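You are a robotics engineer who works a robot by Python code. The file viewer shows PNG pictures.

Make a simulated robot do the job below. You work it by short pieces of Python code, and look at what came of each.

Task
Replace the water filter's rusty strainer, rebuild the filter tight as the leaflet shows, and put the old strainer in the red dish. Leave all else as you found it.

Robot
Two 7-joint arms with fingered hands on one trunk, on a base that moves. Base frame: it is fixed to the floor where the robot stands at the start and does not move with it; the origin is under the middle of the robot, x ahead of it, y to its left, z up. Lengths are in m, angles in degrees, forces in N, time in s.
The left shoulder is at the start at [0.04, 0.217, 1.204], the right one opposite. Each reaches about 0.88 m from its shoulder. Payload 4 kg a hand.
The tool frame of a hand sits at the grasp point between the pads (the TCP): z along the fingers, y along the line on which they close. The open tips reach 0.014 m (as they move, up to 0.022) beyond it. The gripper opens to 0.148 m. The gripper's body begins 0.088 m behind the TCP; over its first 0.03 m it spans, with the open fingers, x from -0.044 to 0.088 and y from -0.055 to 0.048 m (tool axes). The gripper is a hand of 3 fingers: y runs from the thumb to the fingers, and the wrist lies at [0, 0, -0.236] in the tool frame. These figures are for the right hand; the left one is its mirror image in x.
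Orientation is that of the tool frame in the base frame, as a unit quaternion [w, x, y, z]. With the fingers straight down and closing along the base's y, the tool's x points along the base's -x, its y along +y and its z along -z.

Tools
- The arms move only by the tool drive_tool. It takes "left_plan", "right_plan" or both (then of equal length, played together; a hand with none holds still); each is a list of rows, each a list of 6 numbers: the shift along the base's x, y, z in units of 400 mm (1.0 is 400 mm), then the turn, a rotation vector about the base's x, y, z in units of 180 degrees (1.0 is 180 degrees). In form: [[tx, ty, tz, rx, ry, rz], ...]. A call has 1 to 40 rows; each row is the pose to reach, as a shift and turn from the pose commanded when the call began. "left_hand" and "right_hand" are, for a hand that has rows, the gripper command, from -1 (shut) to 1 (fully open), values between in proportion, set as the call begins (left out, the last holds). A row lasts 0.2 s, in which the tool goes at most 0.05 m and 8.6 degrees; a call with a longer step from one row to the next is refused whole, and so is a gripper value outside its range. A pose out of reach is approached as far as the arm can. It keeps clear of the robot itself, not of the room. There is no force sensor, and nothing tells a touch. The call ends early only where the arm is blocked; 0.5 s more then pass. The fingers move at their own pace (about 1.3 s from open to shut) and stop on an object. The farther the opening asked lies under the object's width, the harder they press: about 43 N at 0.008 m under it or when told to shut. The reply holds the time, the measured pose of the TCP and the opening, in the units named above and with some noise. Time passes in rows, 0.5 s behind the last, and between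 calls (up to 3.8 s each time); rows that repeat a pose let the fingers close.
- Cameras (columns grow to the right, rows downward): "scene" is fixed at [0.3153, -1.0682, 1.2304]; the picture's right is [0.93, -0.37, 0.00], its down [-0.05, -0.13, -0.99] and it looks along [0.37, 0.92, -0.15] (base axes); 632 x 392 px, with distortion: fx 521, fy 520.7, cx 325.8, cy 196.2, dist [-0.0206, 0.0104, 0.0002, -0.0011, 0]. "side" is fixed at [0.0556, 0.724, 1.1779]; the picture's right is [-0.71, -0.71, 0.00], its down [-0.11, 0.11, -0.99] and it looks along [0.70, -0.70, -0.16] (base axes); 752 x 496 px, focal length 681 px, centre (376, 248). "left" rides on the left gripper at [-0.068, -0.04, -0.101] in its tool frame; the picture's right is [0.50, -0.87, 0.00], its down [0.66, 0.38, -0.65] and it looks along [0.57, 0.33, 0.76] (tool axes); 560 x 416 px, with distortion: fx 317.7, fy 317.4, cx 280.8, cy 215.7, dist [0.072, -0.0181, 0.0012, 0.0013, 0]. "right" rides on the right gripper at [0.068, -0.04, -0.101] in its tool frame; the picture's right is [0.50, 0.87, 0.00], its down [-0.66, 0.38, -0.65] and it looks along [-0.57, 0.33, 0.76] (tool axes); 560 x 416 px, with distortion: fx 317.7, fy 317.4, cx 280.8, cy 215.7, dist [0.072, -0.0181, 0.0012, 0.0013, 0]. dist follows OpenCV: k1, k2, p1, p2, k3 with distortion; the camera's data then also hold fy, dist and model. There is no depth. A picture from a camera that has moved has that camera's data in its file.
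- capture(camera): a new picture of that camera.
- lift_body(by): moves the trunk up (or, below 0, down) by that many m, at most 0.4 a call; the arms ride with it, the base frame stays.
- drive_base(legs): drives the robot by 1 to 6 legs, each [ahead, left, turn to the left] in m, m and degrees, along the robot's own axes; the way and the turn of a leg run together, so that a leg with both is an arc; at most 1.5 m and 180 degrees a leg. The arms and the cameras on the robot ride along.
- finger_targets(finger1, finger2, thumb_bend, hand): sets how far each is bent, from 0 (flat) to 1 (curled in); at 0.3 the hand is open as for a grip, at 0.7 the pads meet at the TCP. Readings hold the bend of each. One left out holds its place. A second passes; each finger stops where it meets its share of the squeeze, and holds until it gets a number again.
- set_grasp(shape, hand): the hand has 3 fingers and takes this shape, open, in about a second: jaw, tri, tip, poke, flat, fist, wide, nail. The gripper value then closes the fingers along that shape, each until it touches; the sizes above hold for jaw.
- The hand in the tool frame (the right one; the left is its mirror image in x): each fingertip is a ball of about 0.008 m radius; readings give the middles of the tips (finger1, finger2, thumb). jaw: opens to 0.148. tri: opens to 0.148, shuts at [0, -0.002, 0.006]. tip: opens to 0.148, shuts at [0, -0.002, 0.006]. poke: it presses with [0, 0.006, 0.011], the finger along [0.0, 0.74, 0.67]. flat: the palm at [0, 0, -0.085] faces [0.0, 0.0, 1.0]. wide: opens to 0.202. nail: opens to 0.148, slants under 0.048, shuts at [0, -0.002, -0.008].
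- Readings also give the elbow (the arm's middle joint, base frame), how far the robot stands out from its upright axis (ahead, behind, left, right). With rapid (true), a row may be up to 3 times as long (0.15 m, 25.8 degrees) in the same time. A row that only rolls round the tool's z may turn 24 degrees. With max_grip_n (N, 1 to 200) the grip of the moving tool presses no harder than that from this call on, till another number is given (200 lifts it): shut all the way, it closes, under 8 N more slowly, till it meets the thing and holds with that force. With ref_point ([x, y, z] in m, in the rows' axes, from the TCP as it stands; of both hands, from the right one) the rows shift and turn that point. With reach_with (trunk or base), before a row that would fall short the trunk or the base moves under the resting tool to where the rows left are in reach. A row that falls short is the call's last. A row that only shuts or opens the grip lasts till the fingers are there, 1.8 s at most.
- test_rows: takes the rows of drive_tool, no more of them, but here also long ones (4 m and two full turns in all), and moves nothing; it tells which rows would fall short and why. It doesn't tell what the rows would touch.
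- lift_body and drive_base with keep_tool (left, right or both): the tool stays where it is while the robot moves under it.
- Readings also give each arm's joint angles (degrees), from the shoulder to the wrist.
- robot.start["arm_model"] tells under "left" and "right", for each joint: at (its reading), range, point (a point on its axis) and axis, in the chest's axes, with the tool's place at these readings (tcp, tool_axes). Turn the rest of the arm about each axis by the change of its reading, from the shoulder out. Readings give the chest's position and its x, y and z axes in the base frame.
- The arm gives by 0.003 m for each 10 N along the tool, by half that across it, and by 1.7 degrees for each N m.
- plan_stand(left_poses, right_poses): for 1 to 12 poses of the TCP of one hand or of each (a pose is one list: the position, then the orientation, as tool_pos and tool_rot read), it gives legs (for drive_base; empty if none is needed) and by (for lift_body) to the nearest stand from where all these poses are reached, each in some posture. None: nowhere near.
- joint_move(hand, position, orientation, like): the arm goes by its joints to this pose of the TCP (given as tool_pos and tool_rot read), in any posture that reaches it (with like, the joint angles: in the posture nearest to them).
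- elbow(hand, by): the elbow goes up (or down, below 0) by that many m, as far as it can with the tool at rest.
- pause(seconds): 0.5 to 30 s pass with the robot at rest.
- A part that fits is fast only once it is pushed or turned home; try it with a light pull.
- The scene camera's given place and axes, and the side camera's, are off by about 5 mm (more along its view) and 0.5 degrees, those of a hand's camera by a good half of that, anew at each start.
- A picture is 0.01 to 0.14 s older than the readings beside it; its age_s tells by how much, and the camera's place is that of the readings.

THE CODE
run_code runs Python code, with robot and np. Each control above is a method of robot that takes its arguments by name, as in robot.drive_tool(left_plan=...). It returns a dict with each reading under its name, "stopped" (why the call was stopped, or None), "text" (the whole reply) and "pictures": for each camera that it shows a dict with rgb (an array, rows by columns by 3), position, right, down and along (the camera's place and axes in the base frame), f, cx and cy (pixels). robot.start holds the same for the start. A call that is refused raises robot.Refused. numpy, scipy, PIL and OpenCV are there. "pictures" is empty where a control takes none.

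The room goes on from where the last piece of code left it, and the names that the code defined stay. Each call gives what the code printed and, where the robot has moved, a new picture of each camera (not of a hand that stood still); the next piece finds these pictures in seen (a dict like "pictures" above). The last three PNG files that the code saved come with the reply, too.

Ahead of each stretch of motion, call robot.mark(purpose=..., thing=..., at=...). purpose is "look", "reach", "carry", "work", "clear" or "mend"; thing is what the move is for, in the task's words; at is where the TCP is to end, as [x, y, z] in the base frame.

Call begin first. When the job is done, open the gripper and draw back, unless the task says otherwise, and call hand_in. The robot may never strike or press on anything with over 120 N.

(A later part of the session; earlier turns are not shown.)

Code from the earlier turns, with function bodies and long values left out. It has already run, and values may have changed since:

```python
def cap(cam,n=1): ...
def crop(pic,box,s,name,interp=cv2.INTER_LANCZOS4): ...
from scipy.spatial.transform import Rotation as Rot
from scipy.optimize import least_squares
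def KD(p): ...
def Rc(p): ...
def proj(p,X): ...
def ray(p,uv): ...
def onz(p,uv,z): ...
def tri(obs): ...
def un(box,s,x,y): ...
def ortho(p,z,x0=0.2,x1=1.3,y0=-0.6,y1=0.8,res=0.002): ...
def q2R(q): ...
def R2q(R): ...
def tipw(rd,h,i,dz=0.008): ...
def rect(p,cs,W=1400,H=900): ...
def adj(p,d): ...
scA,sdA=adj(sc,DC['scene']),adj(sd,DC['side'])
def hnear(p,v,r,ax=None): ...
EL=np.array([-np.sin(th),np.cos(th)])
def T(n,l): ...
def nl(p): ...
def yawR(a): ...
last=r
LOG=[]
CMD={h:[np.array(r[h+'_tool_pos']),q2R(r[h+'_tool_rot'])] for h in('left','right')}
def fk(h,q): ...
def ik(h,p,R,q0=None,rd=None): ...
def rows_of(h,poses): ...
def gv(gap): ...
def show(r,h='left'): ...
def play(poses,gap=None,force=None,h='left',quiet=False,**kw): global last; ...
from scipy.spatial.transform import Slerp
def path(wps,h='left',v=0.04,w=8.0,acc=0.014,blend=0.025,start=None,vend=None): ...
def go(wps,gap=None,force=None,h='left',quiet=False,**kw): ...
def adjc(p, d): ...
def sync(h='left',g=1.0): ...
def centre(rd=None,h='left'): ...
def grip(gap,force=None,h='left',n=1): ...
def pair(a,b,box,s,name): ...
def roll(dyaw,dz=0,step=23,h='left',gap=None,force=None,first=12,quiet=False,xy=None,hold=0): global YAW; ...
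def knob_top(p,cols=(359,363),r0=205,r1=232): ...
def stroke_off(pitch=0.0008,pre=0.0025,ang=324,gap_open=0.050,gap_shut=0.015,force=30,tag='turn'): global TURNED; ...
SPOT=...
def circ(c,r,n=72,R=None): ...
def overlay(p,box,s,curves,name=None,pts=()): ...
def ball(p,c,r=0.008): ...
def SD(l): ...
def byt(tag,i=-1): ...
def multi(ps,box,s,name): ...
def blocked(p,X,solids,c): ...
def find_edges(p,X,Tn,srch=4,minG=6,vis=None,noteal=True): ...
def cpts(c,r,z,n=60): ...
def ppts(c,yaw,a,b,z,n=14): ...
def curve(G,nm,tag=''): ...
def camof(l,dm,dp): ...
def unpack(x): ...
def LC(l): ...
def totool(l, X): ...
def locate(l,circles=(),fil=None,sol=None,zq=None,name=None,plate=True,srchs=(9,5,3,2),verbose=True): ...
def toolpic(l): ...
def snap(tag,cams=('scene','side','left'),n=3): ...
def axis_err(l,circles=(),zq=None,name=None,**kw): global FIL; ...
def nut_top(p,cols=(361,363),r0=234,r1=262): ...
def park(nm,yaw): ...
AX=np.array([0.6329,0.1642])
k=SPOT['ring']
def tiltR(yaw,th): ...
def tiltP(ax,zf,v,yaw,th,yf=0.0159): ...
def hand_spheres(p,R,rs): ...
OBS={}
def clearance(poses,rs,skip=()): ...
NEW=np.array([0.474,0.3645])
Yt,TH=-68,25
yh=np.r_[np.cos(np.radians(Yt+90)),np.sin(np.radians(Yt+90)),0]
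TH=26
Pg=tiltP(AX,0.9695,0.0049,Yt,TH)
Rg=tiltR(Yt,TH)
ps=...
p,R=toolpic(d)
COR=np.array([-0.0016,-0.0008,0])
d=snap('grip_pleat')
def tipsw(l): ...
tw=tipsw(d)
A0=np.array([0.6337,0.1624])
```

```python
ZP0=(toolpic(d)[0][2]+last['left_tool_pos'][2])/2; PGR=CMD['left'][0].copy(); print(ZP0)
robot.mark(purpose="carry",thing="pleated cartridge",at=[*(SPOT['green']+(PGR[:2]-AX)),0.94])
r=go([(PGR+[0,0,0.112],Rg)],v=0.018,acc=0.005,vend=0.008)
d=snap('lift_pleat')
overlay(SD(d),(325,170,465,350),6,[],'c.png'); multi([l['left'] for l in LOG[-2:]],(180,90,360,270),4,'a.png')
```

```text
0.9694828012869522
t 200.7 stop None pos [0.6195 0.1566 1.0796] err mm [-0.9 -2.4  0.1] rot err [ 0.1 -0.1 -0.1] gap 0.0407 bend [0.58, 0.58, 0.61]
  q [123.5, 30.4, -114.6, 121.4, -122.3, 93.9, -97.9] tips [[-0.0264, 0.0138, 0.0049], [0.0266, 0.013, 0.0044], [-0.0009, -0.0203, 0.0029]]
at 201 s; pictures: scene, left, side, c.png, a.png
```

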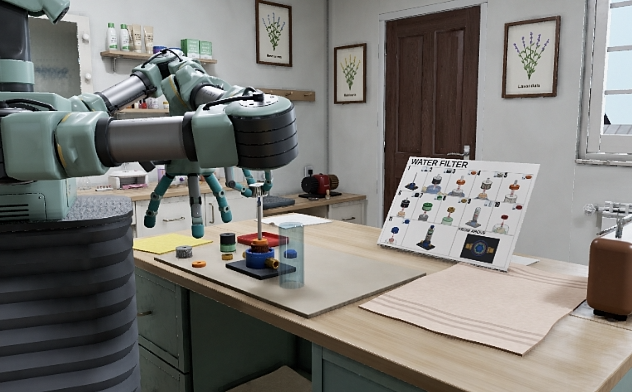

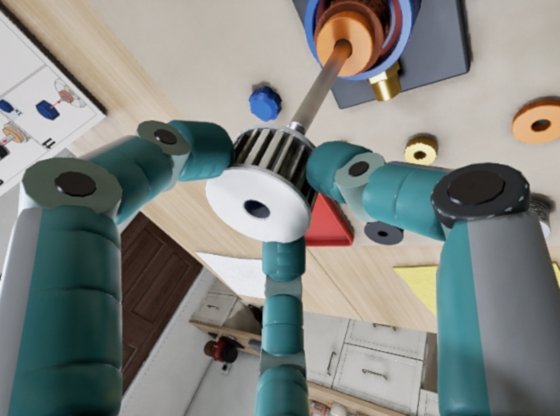

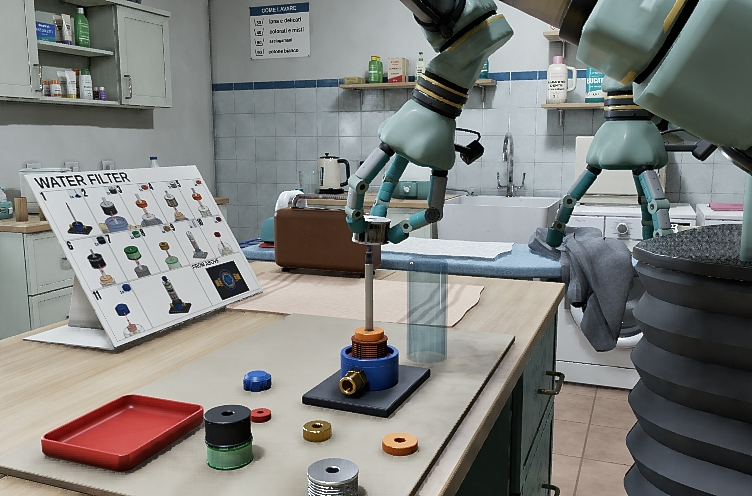

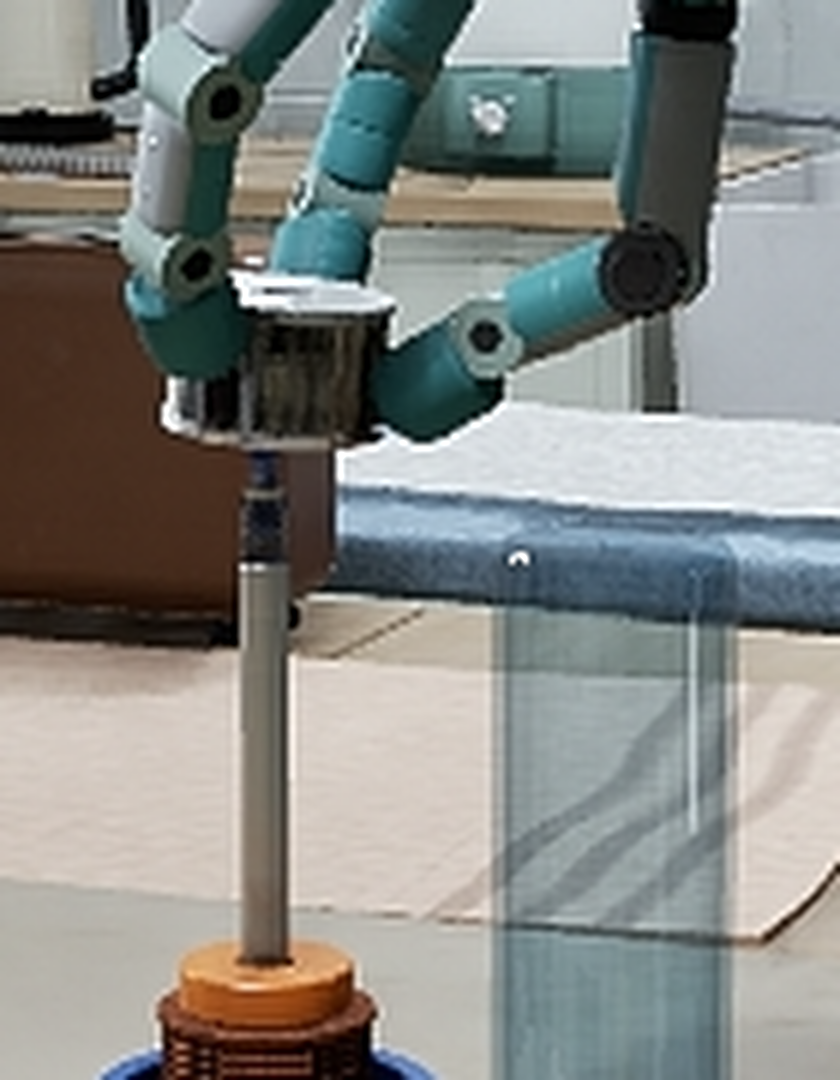

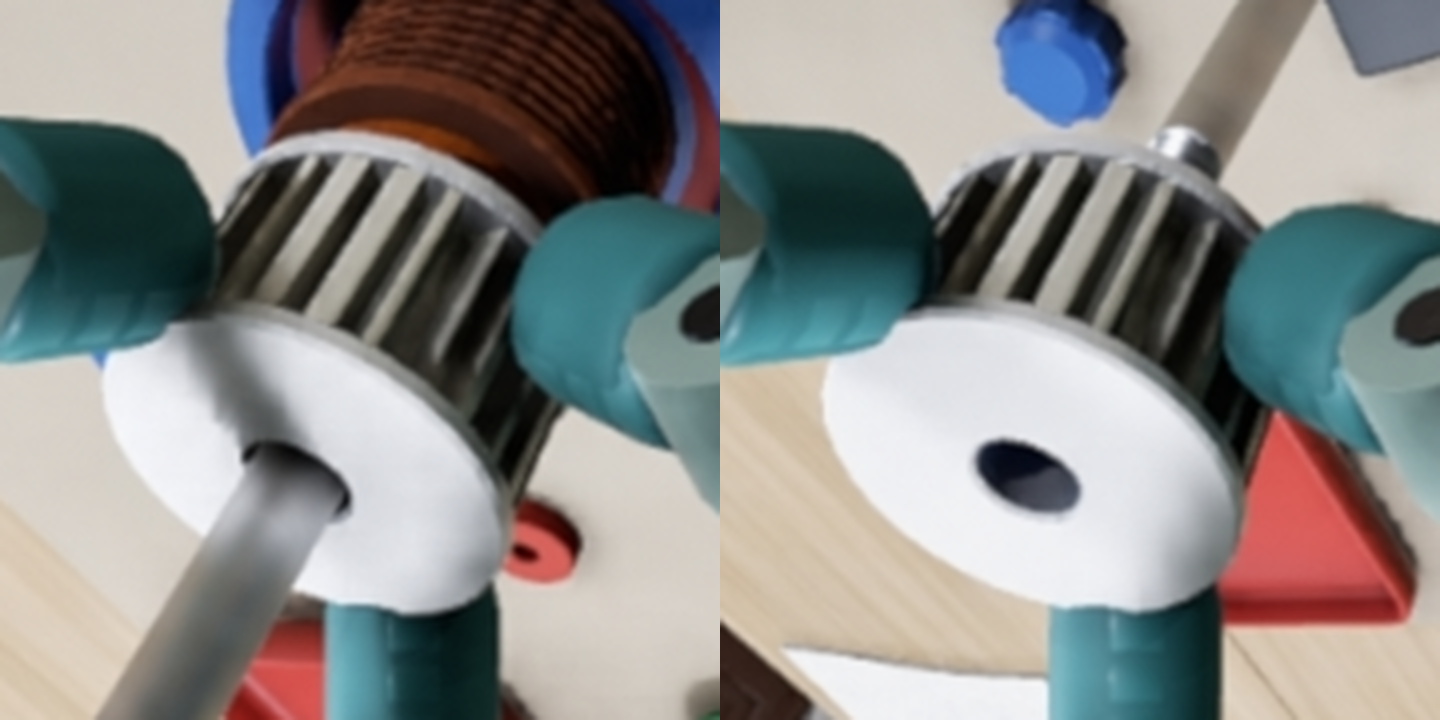

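```python
def fit_part(l,c0,r,hgt,rv0=(0,0),rh=None,name=None,fixz=None,srchs=(6,4,3,2),bottom=True,minG=6,box=(170,70,390,290),verbose=True,fixtilt=False):
    """c0: centre of the top face (world); fits centre and tilt from the top edge, the hole and the near bottom arc"""
    p=LC(l); f=np.r_[c0,rv0]; f0=f.copy()
    def cur(f,i):
        R=Rot.from_rotvec([f[3],f[4],0]); rr,zz=[(r,0),(r,-hgt),(rh,0)][i]
        X,Tn=cpts([0,0],rr,zz,[64,64,20][i]); return R.apply(X)+f[:3],R.apply(Tn),R.apply(X*[1,1,0])/rr
    idx=[0]+([1] if bottom else [])+([2] if rh else [])
    for it,sr in enumerate(srchs):
        ob=[]
        for i in idx:
            X,Tn,N=cur(f,i); w=p['position']-X; w/=np.linalg.norm(w,axis=1)[:,None]
            vis=(N*w).sum(1)>0.12 if i==1 else None
            ok,uv,nn=find_edges(p,X,Tn,sr if i<2 else min(sr,4),minG,vis); ob.append((i,ok,uv[ok],nn[ok]))
        def res(f):
            out=[]
            for i,ok,uv,nn in ob:
                if ok.any():
                    e=((proj(p,cur(f,i)[0][ok])-uv)*nn).sum(1)/0.6; out.append(np.sign(e)*np.sqrt(np.log1p(e*e)))
            ts=0.002 if fixtilt else 0.1
            return np.concatenate(out+[(f-f0)/np.array([.01,.01,fixz or .002,ts,ts])])
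        s=least_squares(res,f,x_scale=[1e-3]*3+[.02]*2); f=s.x
    n=Rot.from_rotvec([f[3],f[4],0]).apply([0,0,1]); pt,Rt=toolpic(l)
    top=f[:3]; bot=top-n*hgt
    if verbose: print(l['tag'],'top',top,'bottom',bot,'lean deg',np.round(np.degrees(n[:2]),1),'top-TCP mm',np.round((top-pt)*1000,1),'bot-TCP',np.round((bot-pt)*1000,1),'n',[int(o[1].sum()) for o in ob],'cost',round(s.cost,1))
    if name: overlay(p,box,5,[cur(f,i)[0] for i in idx],name)
    return dict(top=top,bot=bot,n=n,top_t=Rt.inv().apply(top-pt),bot_t=Rt.inv().apply(bot-pt),n_t=Rt.inv().apply(n),f=f)
a=fit_part(byt('grip_pleat'),[0.6337,0.1624,0.975],0.022,0.028,name='a.png')
pt,Rt=toolpic(d); b=fit_part(d,pt+Rt.apply(a['top_t'])-0.001*yh,0.022,0.028,rv0=-np.radians(5)*np.array([-yh[1],yh[0]]),rh=0.0058,name='b.png')
```

```text
grip_pleat top [0.6333 0.1641 0.9746] bottom [0.6338 0.1645 0.9466] lean deg [-1.2 -0.9] top-TCP mm [10.9  5.6  4.7] bot-TCP [ 11.5   6.  -23.3] n [43, 15] cost 13.1
lift_pleat top [0.6304 0.1597 1.0847] bottom [0.633  0.1606 1.0568] lean deg [-5.4 -1.8] top-TCP mm [9.4 4.3 5.2] bot-TCP [ 12.1   5.2 -22.6] n [48, 11, 20] cost 26.3
at 201 s; pictures: a.png, b.png
```

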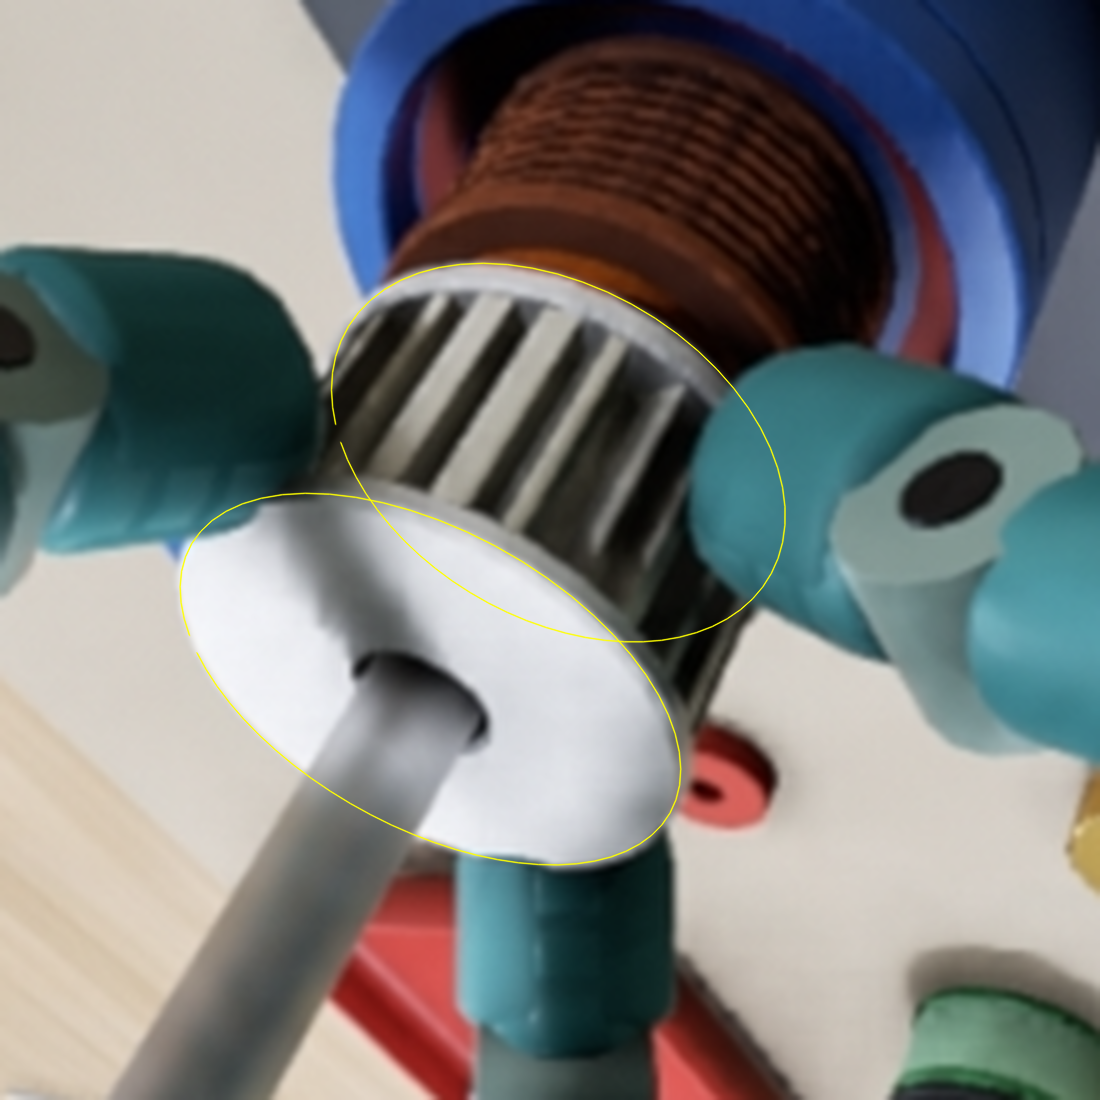

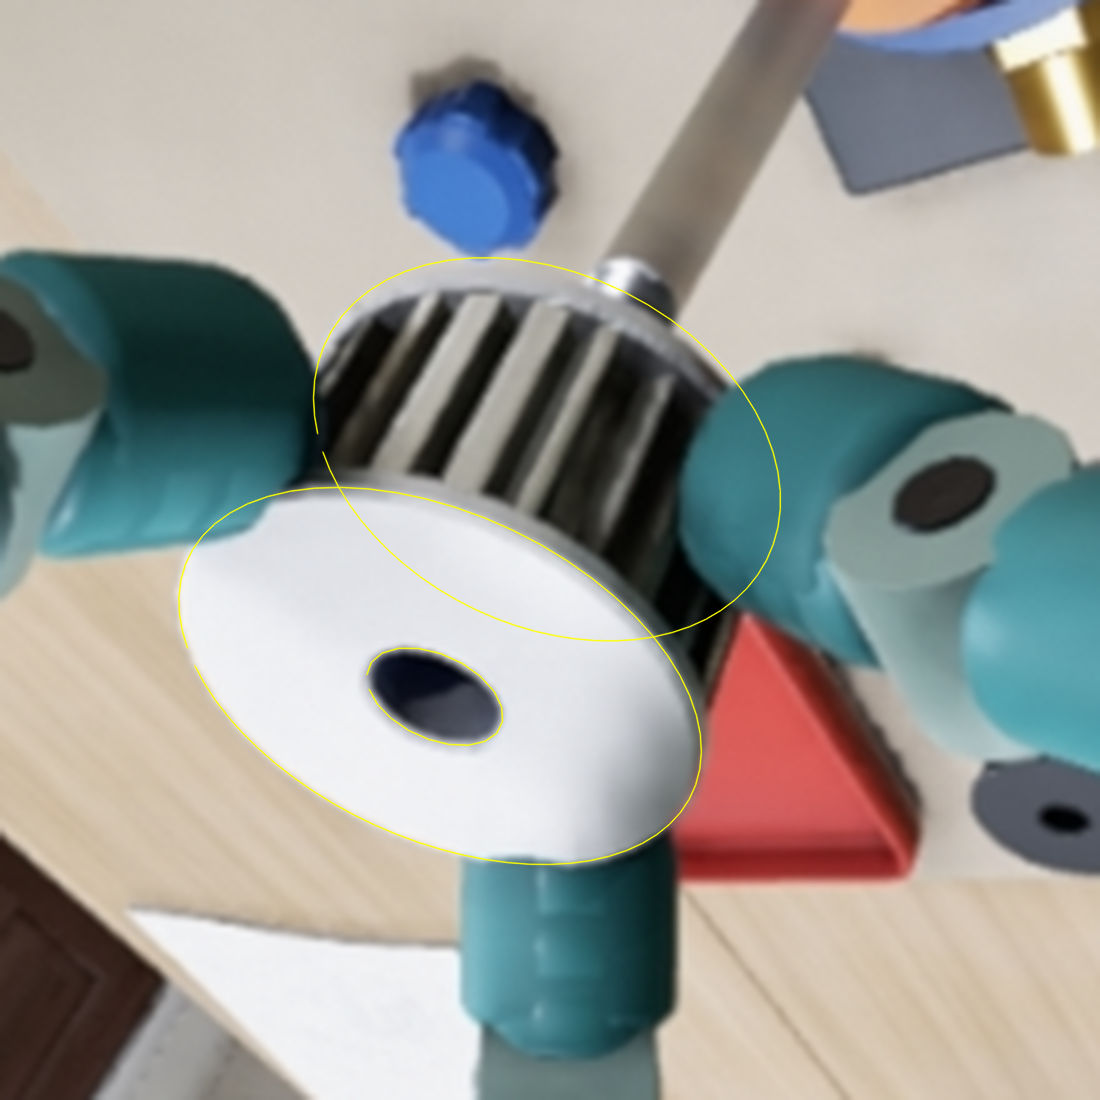

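```python
l=byt('black_released'); bk=fit_part(l,[0.597,0.389,0.9165],0.022,0.0245,fixtilt=True,name='b.png')
TOWER=bk['top']
def pose_for(part,Rcur,bot_target,off):
    """hand pose (as CMD) that puts the held part upright with its bottom centre at bot_target"""
    n=Rcur.apply(part['n_t']); ax=np.cross(n,[0,0,1]); Rn=Rot.from_rotvec(ax/max(np.linalg.norm(ax),1e-9)*np.arcsin(np.linalg.norm(ax)))*Rcur
    return np.array(bot_target)-Rn.apply(part['bot_t'])-off,Rn
OFF=np.array([0.0012,-0.0015,0.001])
P1,R1=pose_for(b,Rg,TOWER+[0,0,0.009],OFF); print(P1,ik('left',P1,R1))
OBS['stack']=(AX,0.022,0.947); OBS['tower']=(TOWER[:2],0.022,0.917)
ps=path([(PGR+[0,0,0.165],Rg),(np.r_[P1[:2],1.11],R1),(P1,R1)],blend=0.025,acc=0.009,vend=0.007)
print(len(ps),clearance(ps[2:],[0.031,0.031,0.02]),robot.test_rows(left_plan=rows_of('left',ps))['text'])
r=play(ps)
d=snap('pleat_low'); pt,Rt=toolpic(d)
nn_=Rt.apply(b['n_t']); b2=fit_part(d,pt+Rt.apply(b['top_t']),0.022,0.028,rv0=(-nn_[1],nn_[0]),rh=0.0058,name='a.png')
u,v=proj(sdA,TOWER)[0].astype(int); crop(d['side'],(u-60,v-70,u+80,min(v+60,496)),7,'c.png')
```

```text
black_released top [0.5975 0.3906 0.9178] bottom [0.5975 0.3906 0.8933] lean deg [-0.1 -0.1] top-TCP mm [-0.3  1.3  7.5] bot-TCP [ -0.3   1.3 -17. ] n [54, 21] cost 11.6
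[0.5864 0.3876 0.9496] (array([ 113.8,   68.1, -126.7,  122. , -134.7,   81.5, -123.1]), 0.0)
16 {'tower': (np.float64(10.8), 13, 'f270')} every row is in reach
left fingertips at the last pose, as now bent (base frame): [[0.61, 0.368, 0.95], [0.589, 0.417, 0.95], [0.57, 0.38, 0.94]]
t 205.0 stop None pos [0.5864 0.3874 0.9518] err mm [ 0.  -0.2  2.2] rot err [-0.  0. -0.] gap 0.0406 bend [0.58, 0.58, 0.61]
  q [113.1, 68.7, -124.7, 123.3, -135.7, 83.5, -123.3] tips [[-0.0264, 0.0138, 0.0049], [0.0275, 0.0138, 0.005], [0.0003, -0.02, 0.0043]]
pleat_low top [0.5977 0.3923 0.9545] bottom [0.5983 0.3929 0.9265] lean deg [-1.1 -1.2] top-TCP mm [10.4  5.   3.7] bot-TCP [ 10.9   5.5 -24.2] n [48, 18, 20] cost 22.7
at 205 s; pictures: scene, left, side, b.png, a.png, c.png
```

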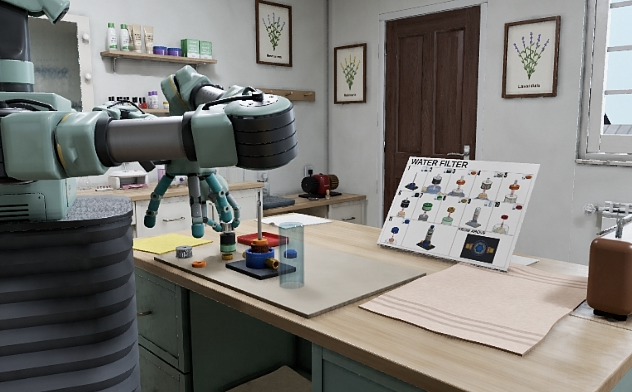

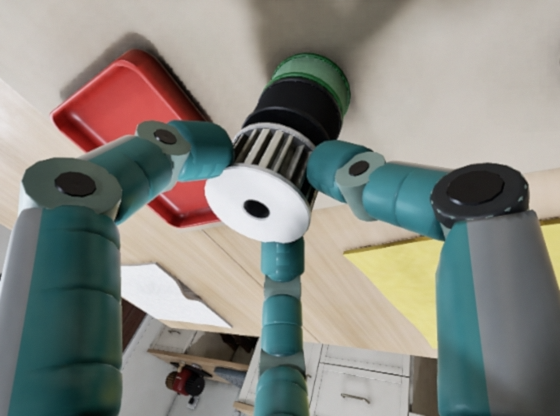

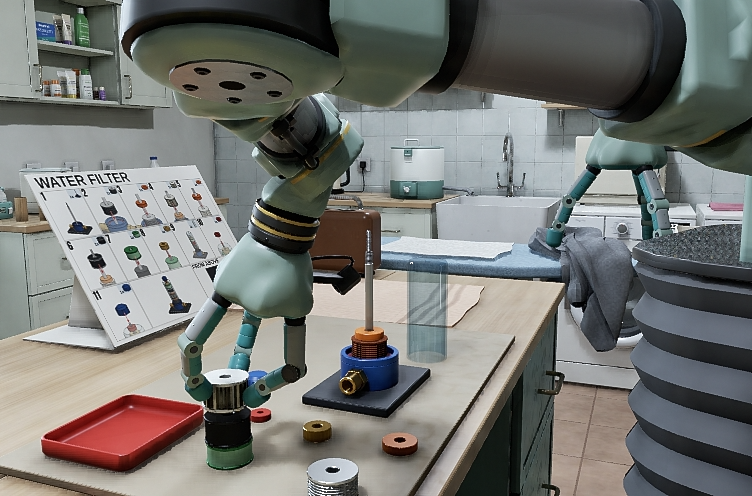

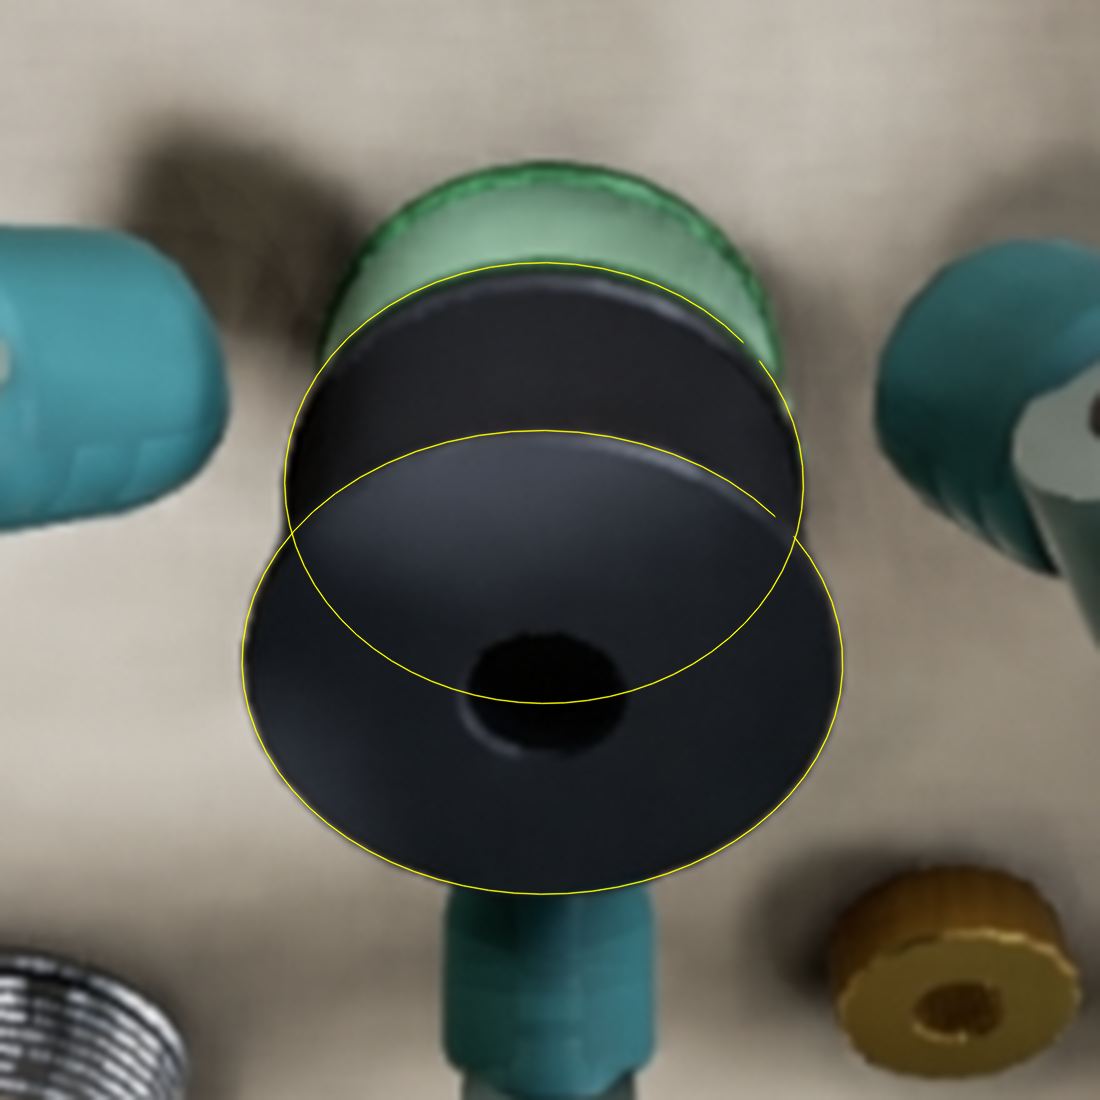

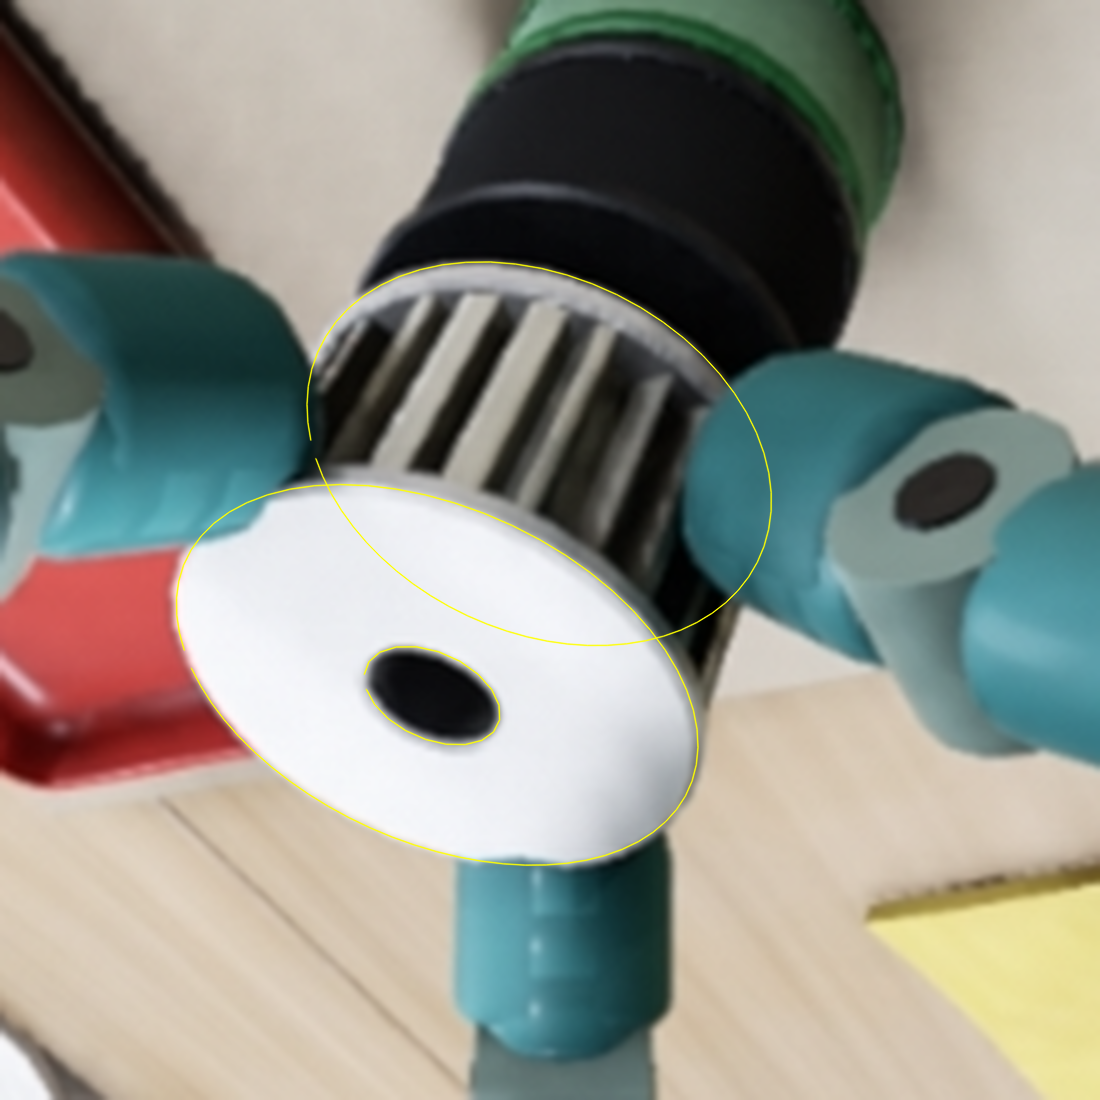

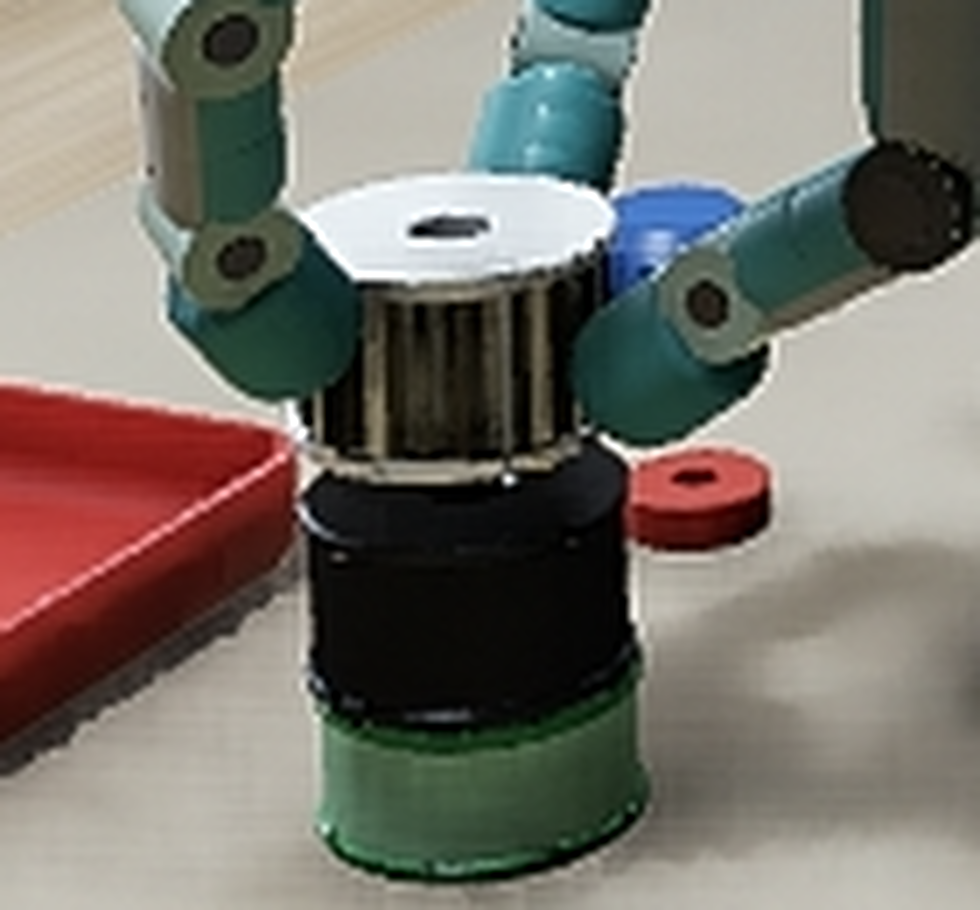

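```python
P2,R2=pose_for(b2,R1,TOWER+[0,0,-0.0005],toolpic(d)[0]-CMD['left'][0]); print(P2-P1)
r=go([(P2,R2)],v=0.005,acc=0.004)
d=snap('pleat_down')
robot.mark(purpose="clear",thing="pleated cartridge",at=[float(a) for a in P2])
r=grip(0.070); d=park('pleat',Yt)
pl=fit_part(d,TOWER+[0,0,0.028],0.022,0.028,rh=0.0058,fixtilt=True,name='a.png')
multi([l['side'] for l in LOG[-2:]],(u-50,v-60,u+60,min(v+60,496)),6,'c.png')
l=byt('back1'); crop(byt('nut_recentred')['left'],(280,220,400,340),8,'b.png')
```

```text
[-0.0003 -0.0018 -0.0089]
t 206.1 stop None pos [0.5882 0.3851 0.9419] err mm [ 2.1 -0.7  1.2] rot err [ 0.2 -0.2 -0.1] gap 0.0423 bend [0.58, 0.58, 0.61]
  q [111.6, 68.1, -124.4, 122.2, -134.5, 82.0, -123.2] tips [[-0.0264, 0.0138, 0.0049], [0.0257, 0.0146, 0.0052], [0.0002, -0.0198, 0.0033]]
t 207.5 stop None pos [0.5861 0.3847 0.9416] err mm [ 0.  -1.1  0.9] rot err [ 0.2 -0.2 -0.1] gap 0.0694 bend [0.51, 0.51, 0.51]
  q [111.5, 68.2, -124.5, 122.2, -134.6, 82.0, -123.2] tips [[-0.0373, 0.0211, 0.0061], [0.0376, 0.0208, 0.0061], [0.0002, -0.042, 0.0063]]
pleat_released top [0.6001 0.3898 0.9461] bottom [0.6001 0.3899 0.9181] lean deg [-0.  -0.2] top-TCP mm [11.6  4.6  4.2] bot-TCP [ 11.7   4.7 -23.8] n [60, 22, 20] cost 41.9
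at 208 s; pictures: scene, left, side, a.png, c.png, b.png
```

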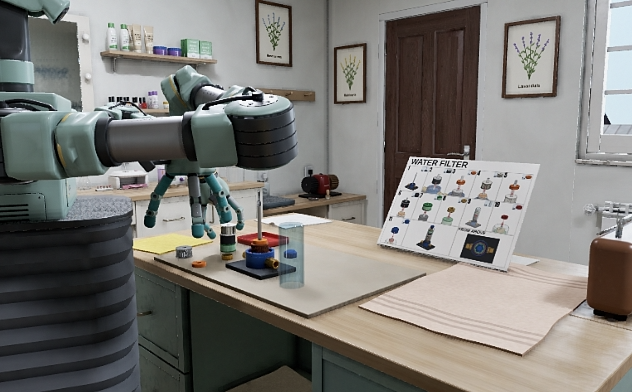

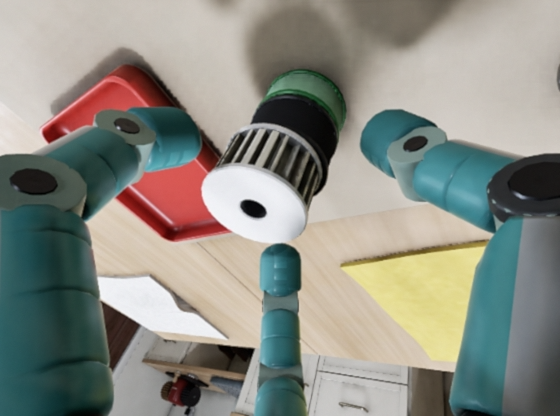

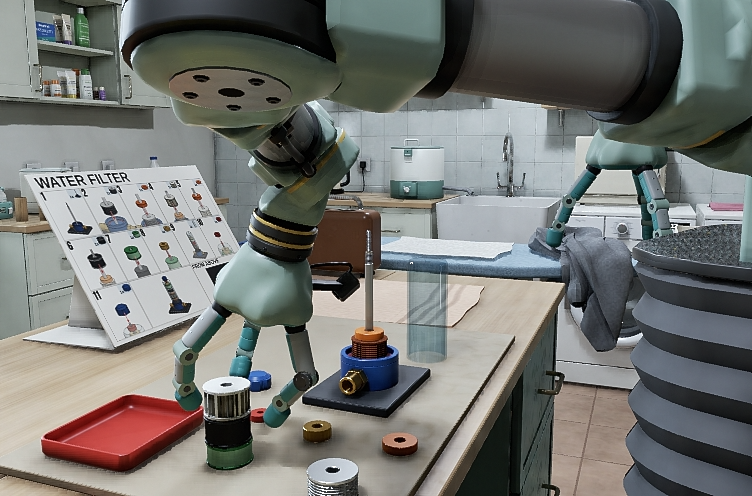

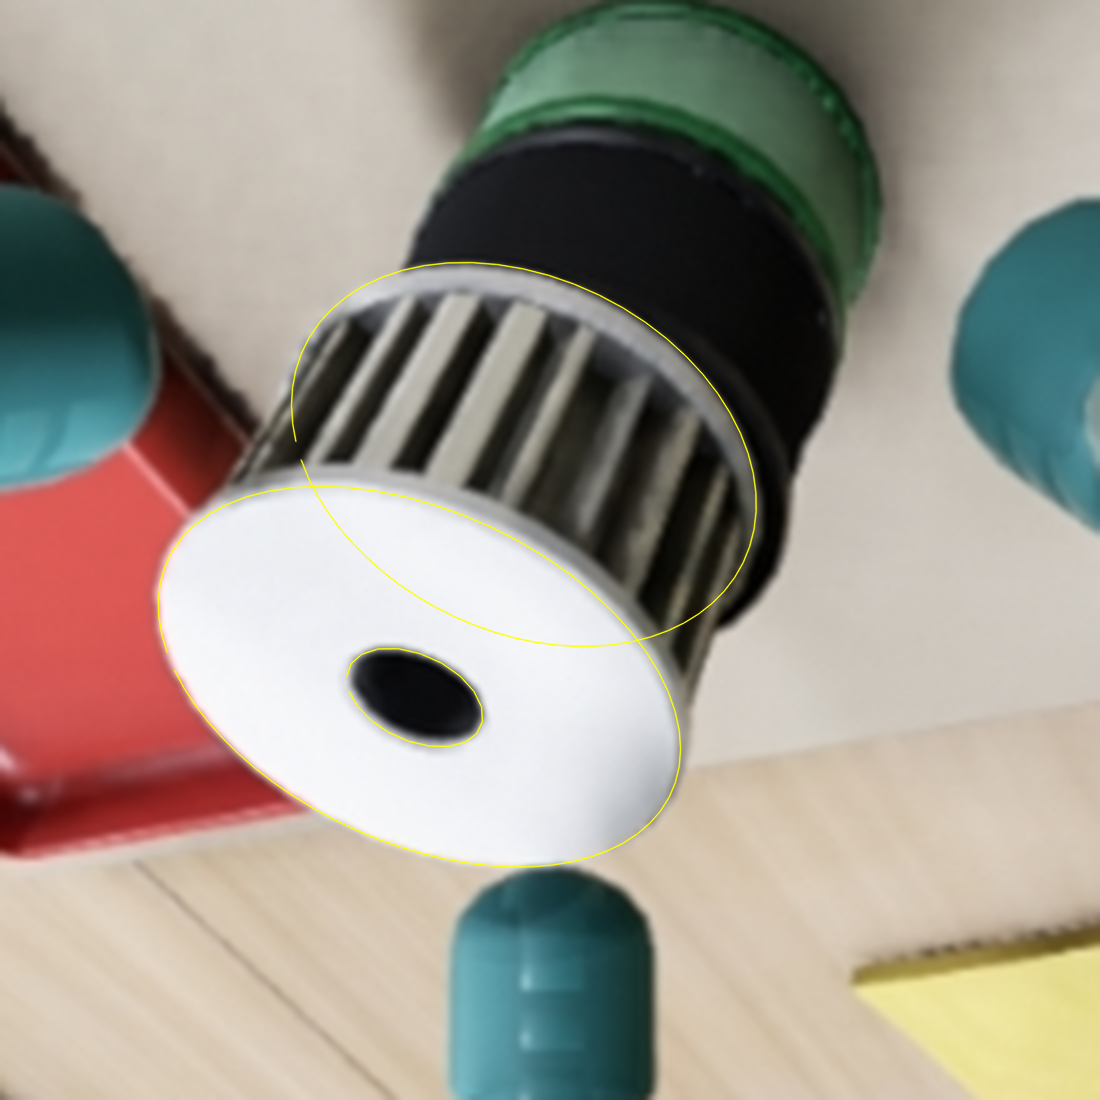

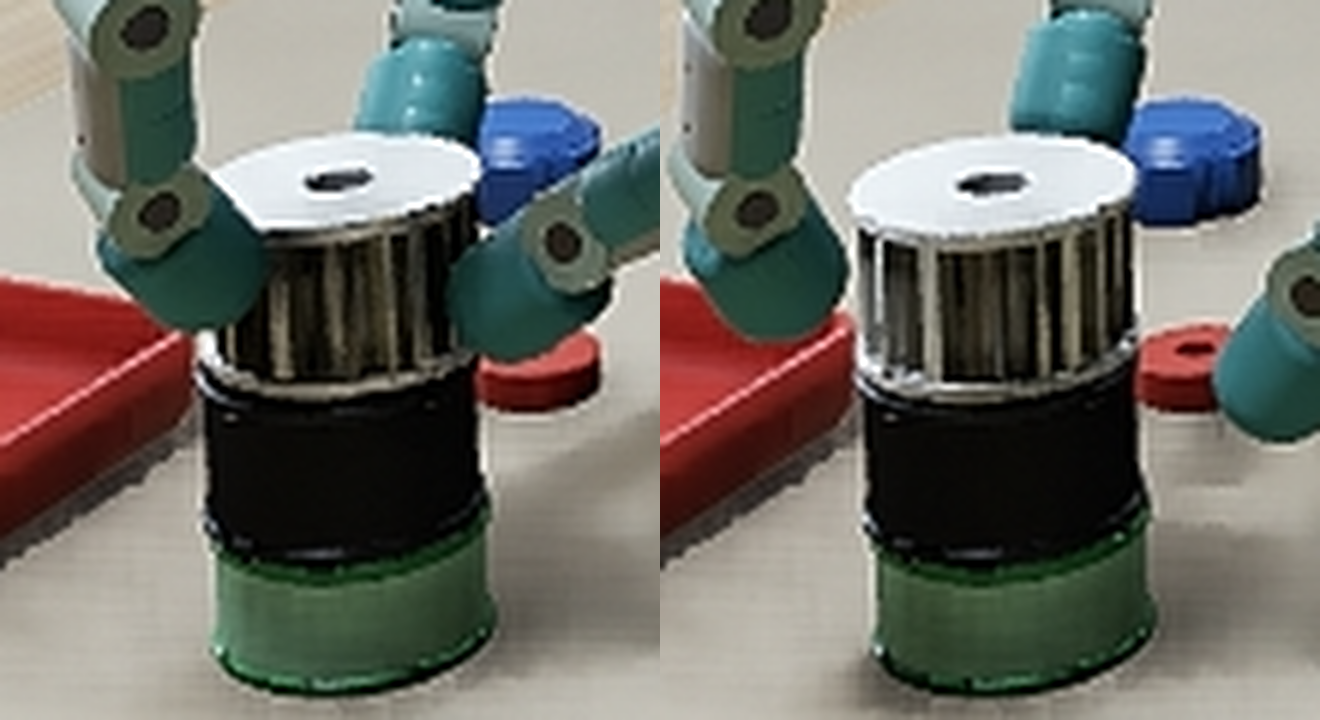

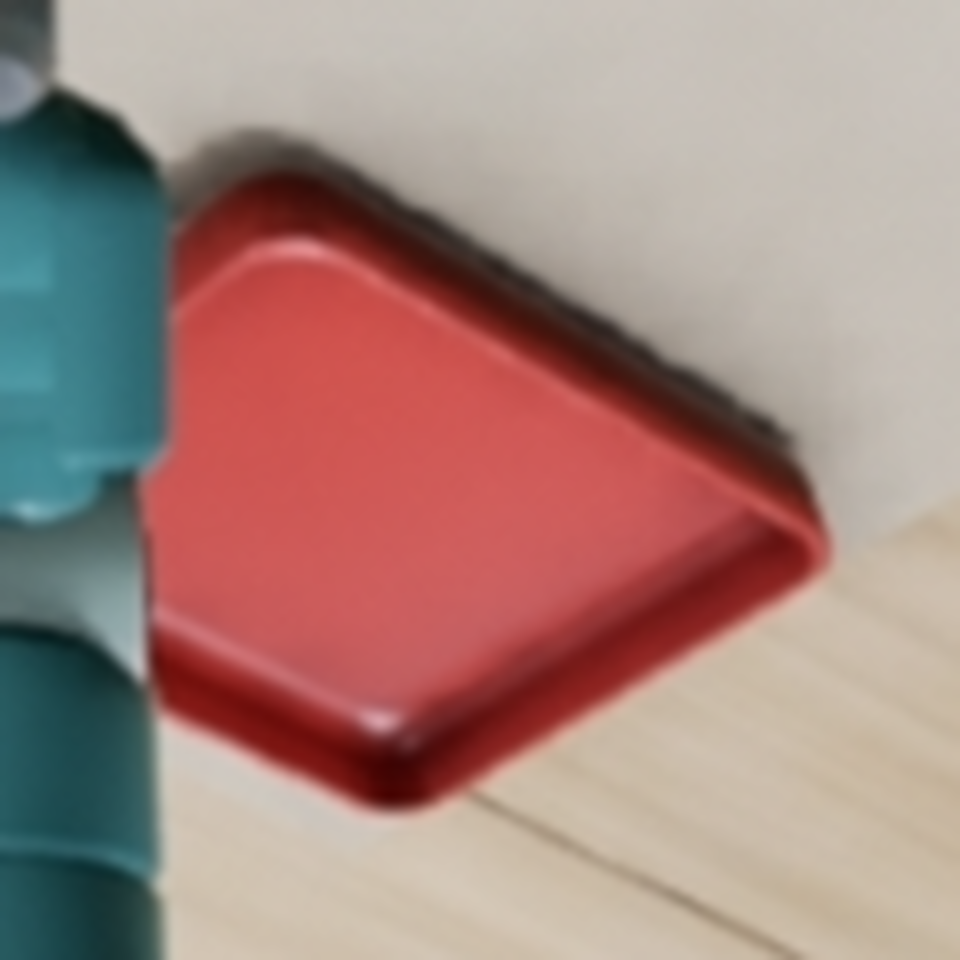

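```python
pc=LC(byt('nut_recentred'))
for nm,a_,b_ in [('near right',(300,238),(203,406)),('near left',(825,555),(118,456)),('far left',(390,810),(43,438))]:
    X,e=tri([(pc,un((280,220),8,*a_)),(sdA,b_)]); print(nm,X,nl(X),e)
OBS['tower']=(np.array([0.5995,0.390]),0.023,0.946)
TS=28; Rs=tiltR(Yt,TS); Ps=tiltP(AX,0.9325,0.0025,Yt,TS,yf=0.0155)+COR
OBS['stack']=(AX,0.022,0.937); OBS['ring2']=(AX,0.0175,0.947)
Pc=CMD['left'][0]
ps=path([(Pc+[0,0,0.06]-0.01*yh,R2),(np.r_[(Ps-0.075*yh)[:2]+0.05*EL,1.03],Rs),(Ps-0.06*yh+[0,0,0.055],Rs),(Ps-0.006*yh+[0,0,0.009],Rs)],blend=0.03,vend=0.007)
print(len(ps),clearance(ps,[0.044]*3),robot.test_rows(left_plan=rows_of('left',ps))['text'])
print('grasp',clearance([(Ps-COR,Rs)],[0.044]*3),clearance([(Ps-COR,Rs)],[0.031,0.031,0.044]),ik('left',Ps,Rs))
```

```text
near right [0.6873 0.3583 0.8919] [0.7723 0.0653] [array([ 0.2, -0.6]), array([-0.5, -0.5])]
near left [0.6428 0.4731 0.8886] [0.7756 0.1884] [array([-0. ,  0.2]), array([0.2, 0.2])]
far left [0.7344 0.5076 0.8896] [0.8734 0.1849] [array([ 0.2, -1. ]), array([-0.9, -1.2])]
15 {'rod': (np.float64(16.0), 14, 'palm'), 'tip': (np.float64(18.0), 14, 'palm'), 'cup': (np.float64(14.1), 14, 'f270'), 'stack': (np.float64(8.9), 14, 'f30'), 'plate': (np.float64(21.1), 14, 'f270'), 'port1': (np.float64(25.5), 14, 'f30'), 'port2': (np.float64(25.5), 14, 'f150'), 'tower': (np.float64(7.1), 0, 'f150'), 'ring2': (np.float64(11.7), 14, 'f30')} every row is in reach
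left fingertips at the last pose, as now bent (base frame): [[0.647, 0.129, 0.944], [0.619, 0.197, 0.944], [0.581, 0.142, 0.915]]
grasp {'mat': (np.float64(22.1), 0, 'f270'), 'rod': (np.float64(8.2), 0, 'palm'), 'tip': (np.float64(10.2), 0, 'palm'), 'cup': (np.float64(6.3), 0, 'f270'), 'stack': (np.float64(8.4), 0, 'f30'), 'plate': (np.float64(12.1), 0, 'f270'), 'port1': (np.float64(16.6), 0, 'f30'), 'port2': (np.float64(16.5), 0, 'f150'), 'ring2': (np.float64(12.9), 0, 'f30')} {'mat': (np.float64(22.1), 0, 'f270'), 'rod': (np.float64(8.2), 0, 'palm'), 'tip': (np.float64(10.2), 0, 'palm'), 'cup': (np.float64(2.5), 0, 'f150'), 'stack': (np.float64(-3.7), 0, 'f150'), 'plate': (np.float64(12.1), 0, 'f270'), 'port1': (np.float64(15.4), 0, 'f30'), 'port2': (np.float64(15.3), 0, 'f150'), 'ring2': (np.float64(0.8), 0, 'f150')} (array([ 105.7,   26.9, -123.9,  123.1, -144.6,   88.7,  -80.9]), 0.0)
at 208 s; pictures: scene, side
```

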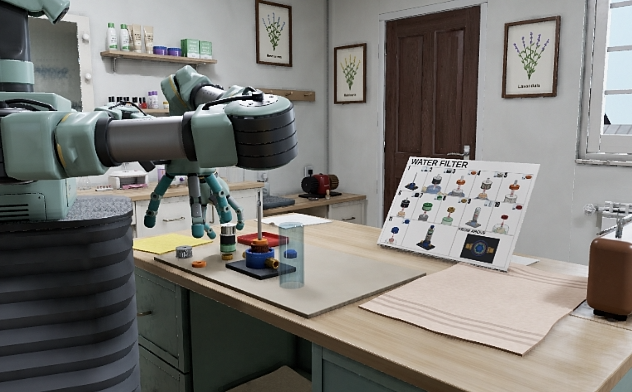

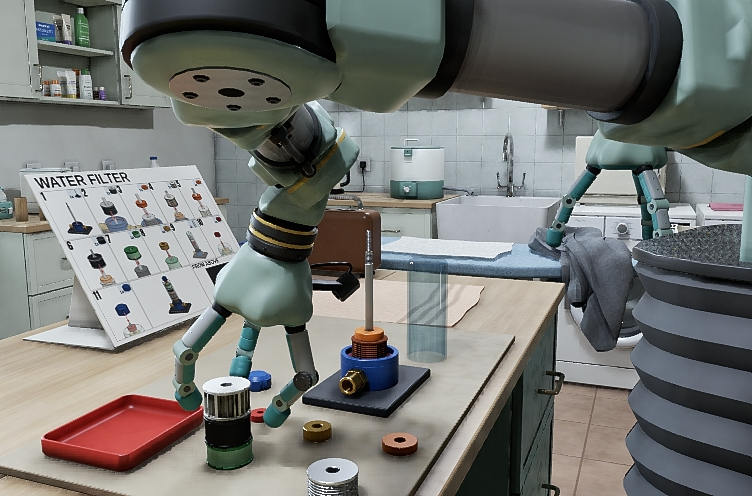

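```python
def dense(ps,n=4):
    out=[]; a=tuple(CMD['left'])
    for b_ in ps:
        sl=Slerp([0,1],Rot.concatenate([a[1],b_[1]]))
        out+=[(a[0]+(b_[0]-a[0])*t,sl(t)) for t in np.linspace(0,1,n+1)[1:]]; a=b_
    return out
print(clearance(dense(ps),[0.044]*3))
robot.mark(purpose="reach",thing="rusty strainer",at=[float(a) for a in Ps])
r=play(ps,gap=0.072,force=16)
d=snap('pre_str')
rg=fit_part(d,[0.6337,0.1624,0.9466],0.0175,0.0098,fixtilt=True,bottom=False,name='a.png',box=(150,50,410,310))
p,R=toolpic(d); print(p-CMD['left'][0])
tw=tipsw(d); print([(np.round((t[:2]-A0)@yh[:2]*1000,1),np.round((t[:2]-A0)@[-yh[1],yh[0]]*1000,1),round(t[2],4)) for t in tw])
overlay(SD(d),(320,215,470,410),6,[],'c.png');
```

```text
{'rod': (np.float64(16.0), 59, 'palm'), 'tip': (np.float64(18.0), 59, 'palm'), 'cup': (np.float64(14.1), 59, 'f270'), 'stack': (np.float64(8.9), 59, 'f30'), 'plate': (np.float64(21.1), 59, 'f270'), 'port1': (np.float64(25.5), 59, 'f30'), 'port2': (np.float64(25.5), 59, 'f150'), 'tower': (np.float64(6.2), 1, 'f150'), 'ring2': (np.float64(11.7), 57, 'f30')}
t 211.4 stop None pos [0.6139 0.1543 0.9389] err mm [ 0.9 -1.7 -0.2] rot err [0.2 0.  0.2] gap 0.072 bend [0.51, 0.51, 0.5]
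  q [102.6, 28.6, -117.1, 125.1, -147.8, 97.4, -85.8] tips [[-0.037, 0.0216, 0.0057], [0.0381, 0.0217, 0.0058], [-0.0002, -0.0439, 0.0058]]
pre_str top [0.6319 0.1617 0.9465] bottom [0.6319 0.1617 0.9367] lean deg [-0.  0.] top-TCP mm [18.1  8.5  7.6] bot-TCP [18.1  8.5 -2.2] n [58] cost 8.2
[ 0.0008 -0.0027 -0.0001]
[(np.float64(-0.0), np.float64(-37.9), np.float64(0.9439)), (np.float64(-0.2), np.float64(37.2), np.float64(0.9441)), (np.float64(-58.0), np.float64(-1.2), np.float64(0.9132))]
at 211 s; pictures: scene, left, side, a.png, c.png
```

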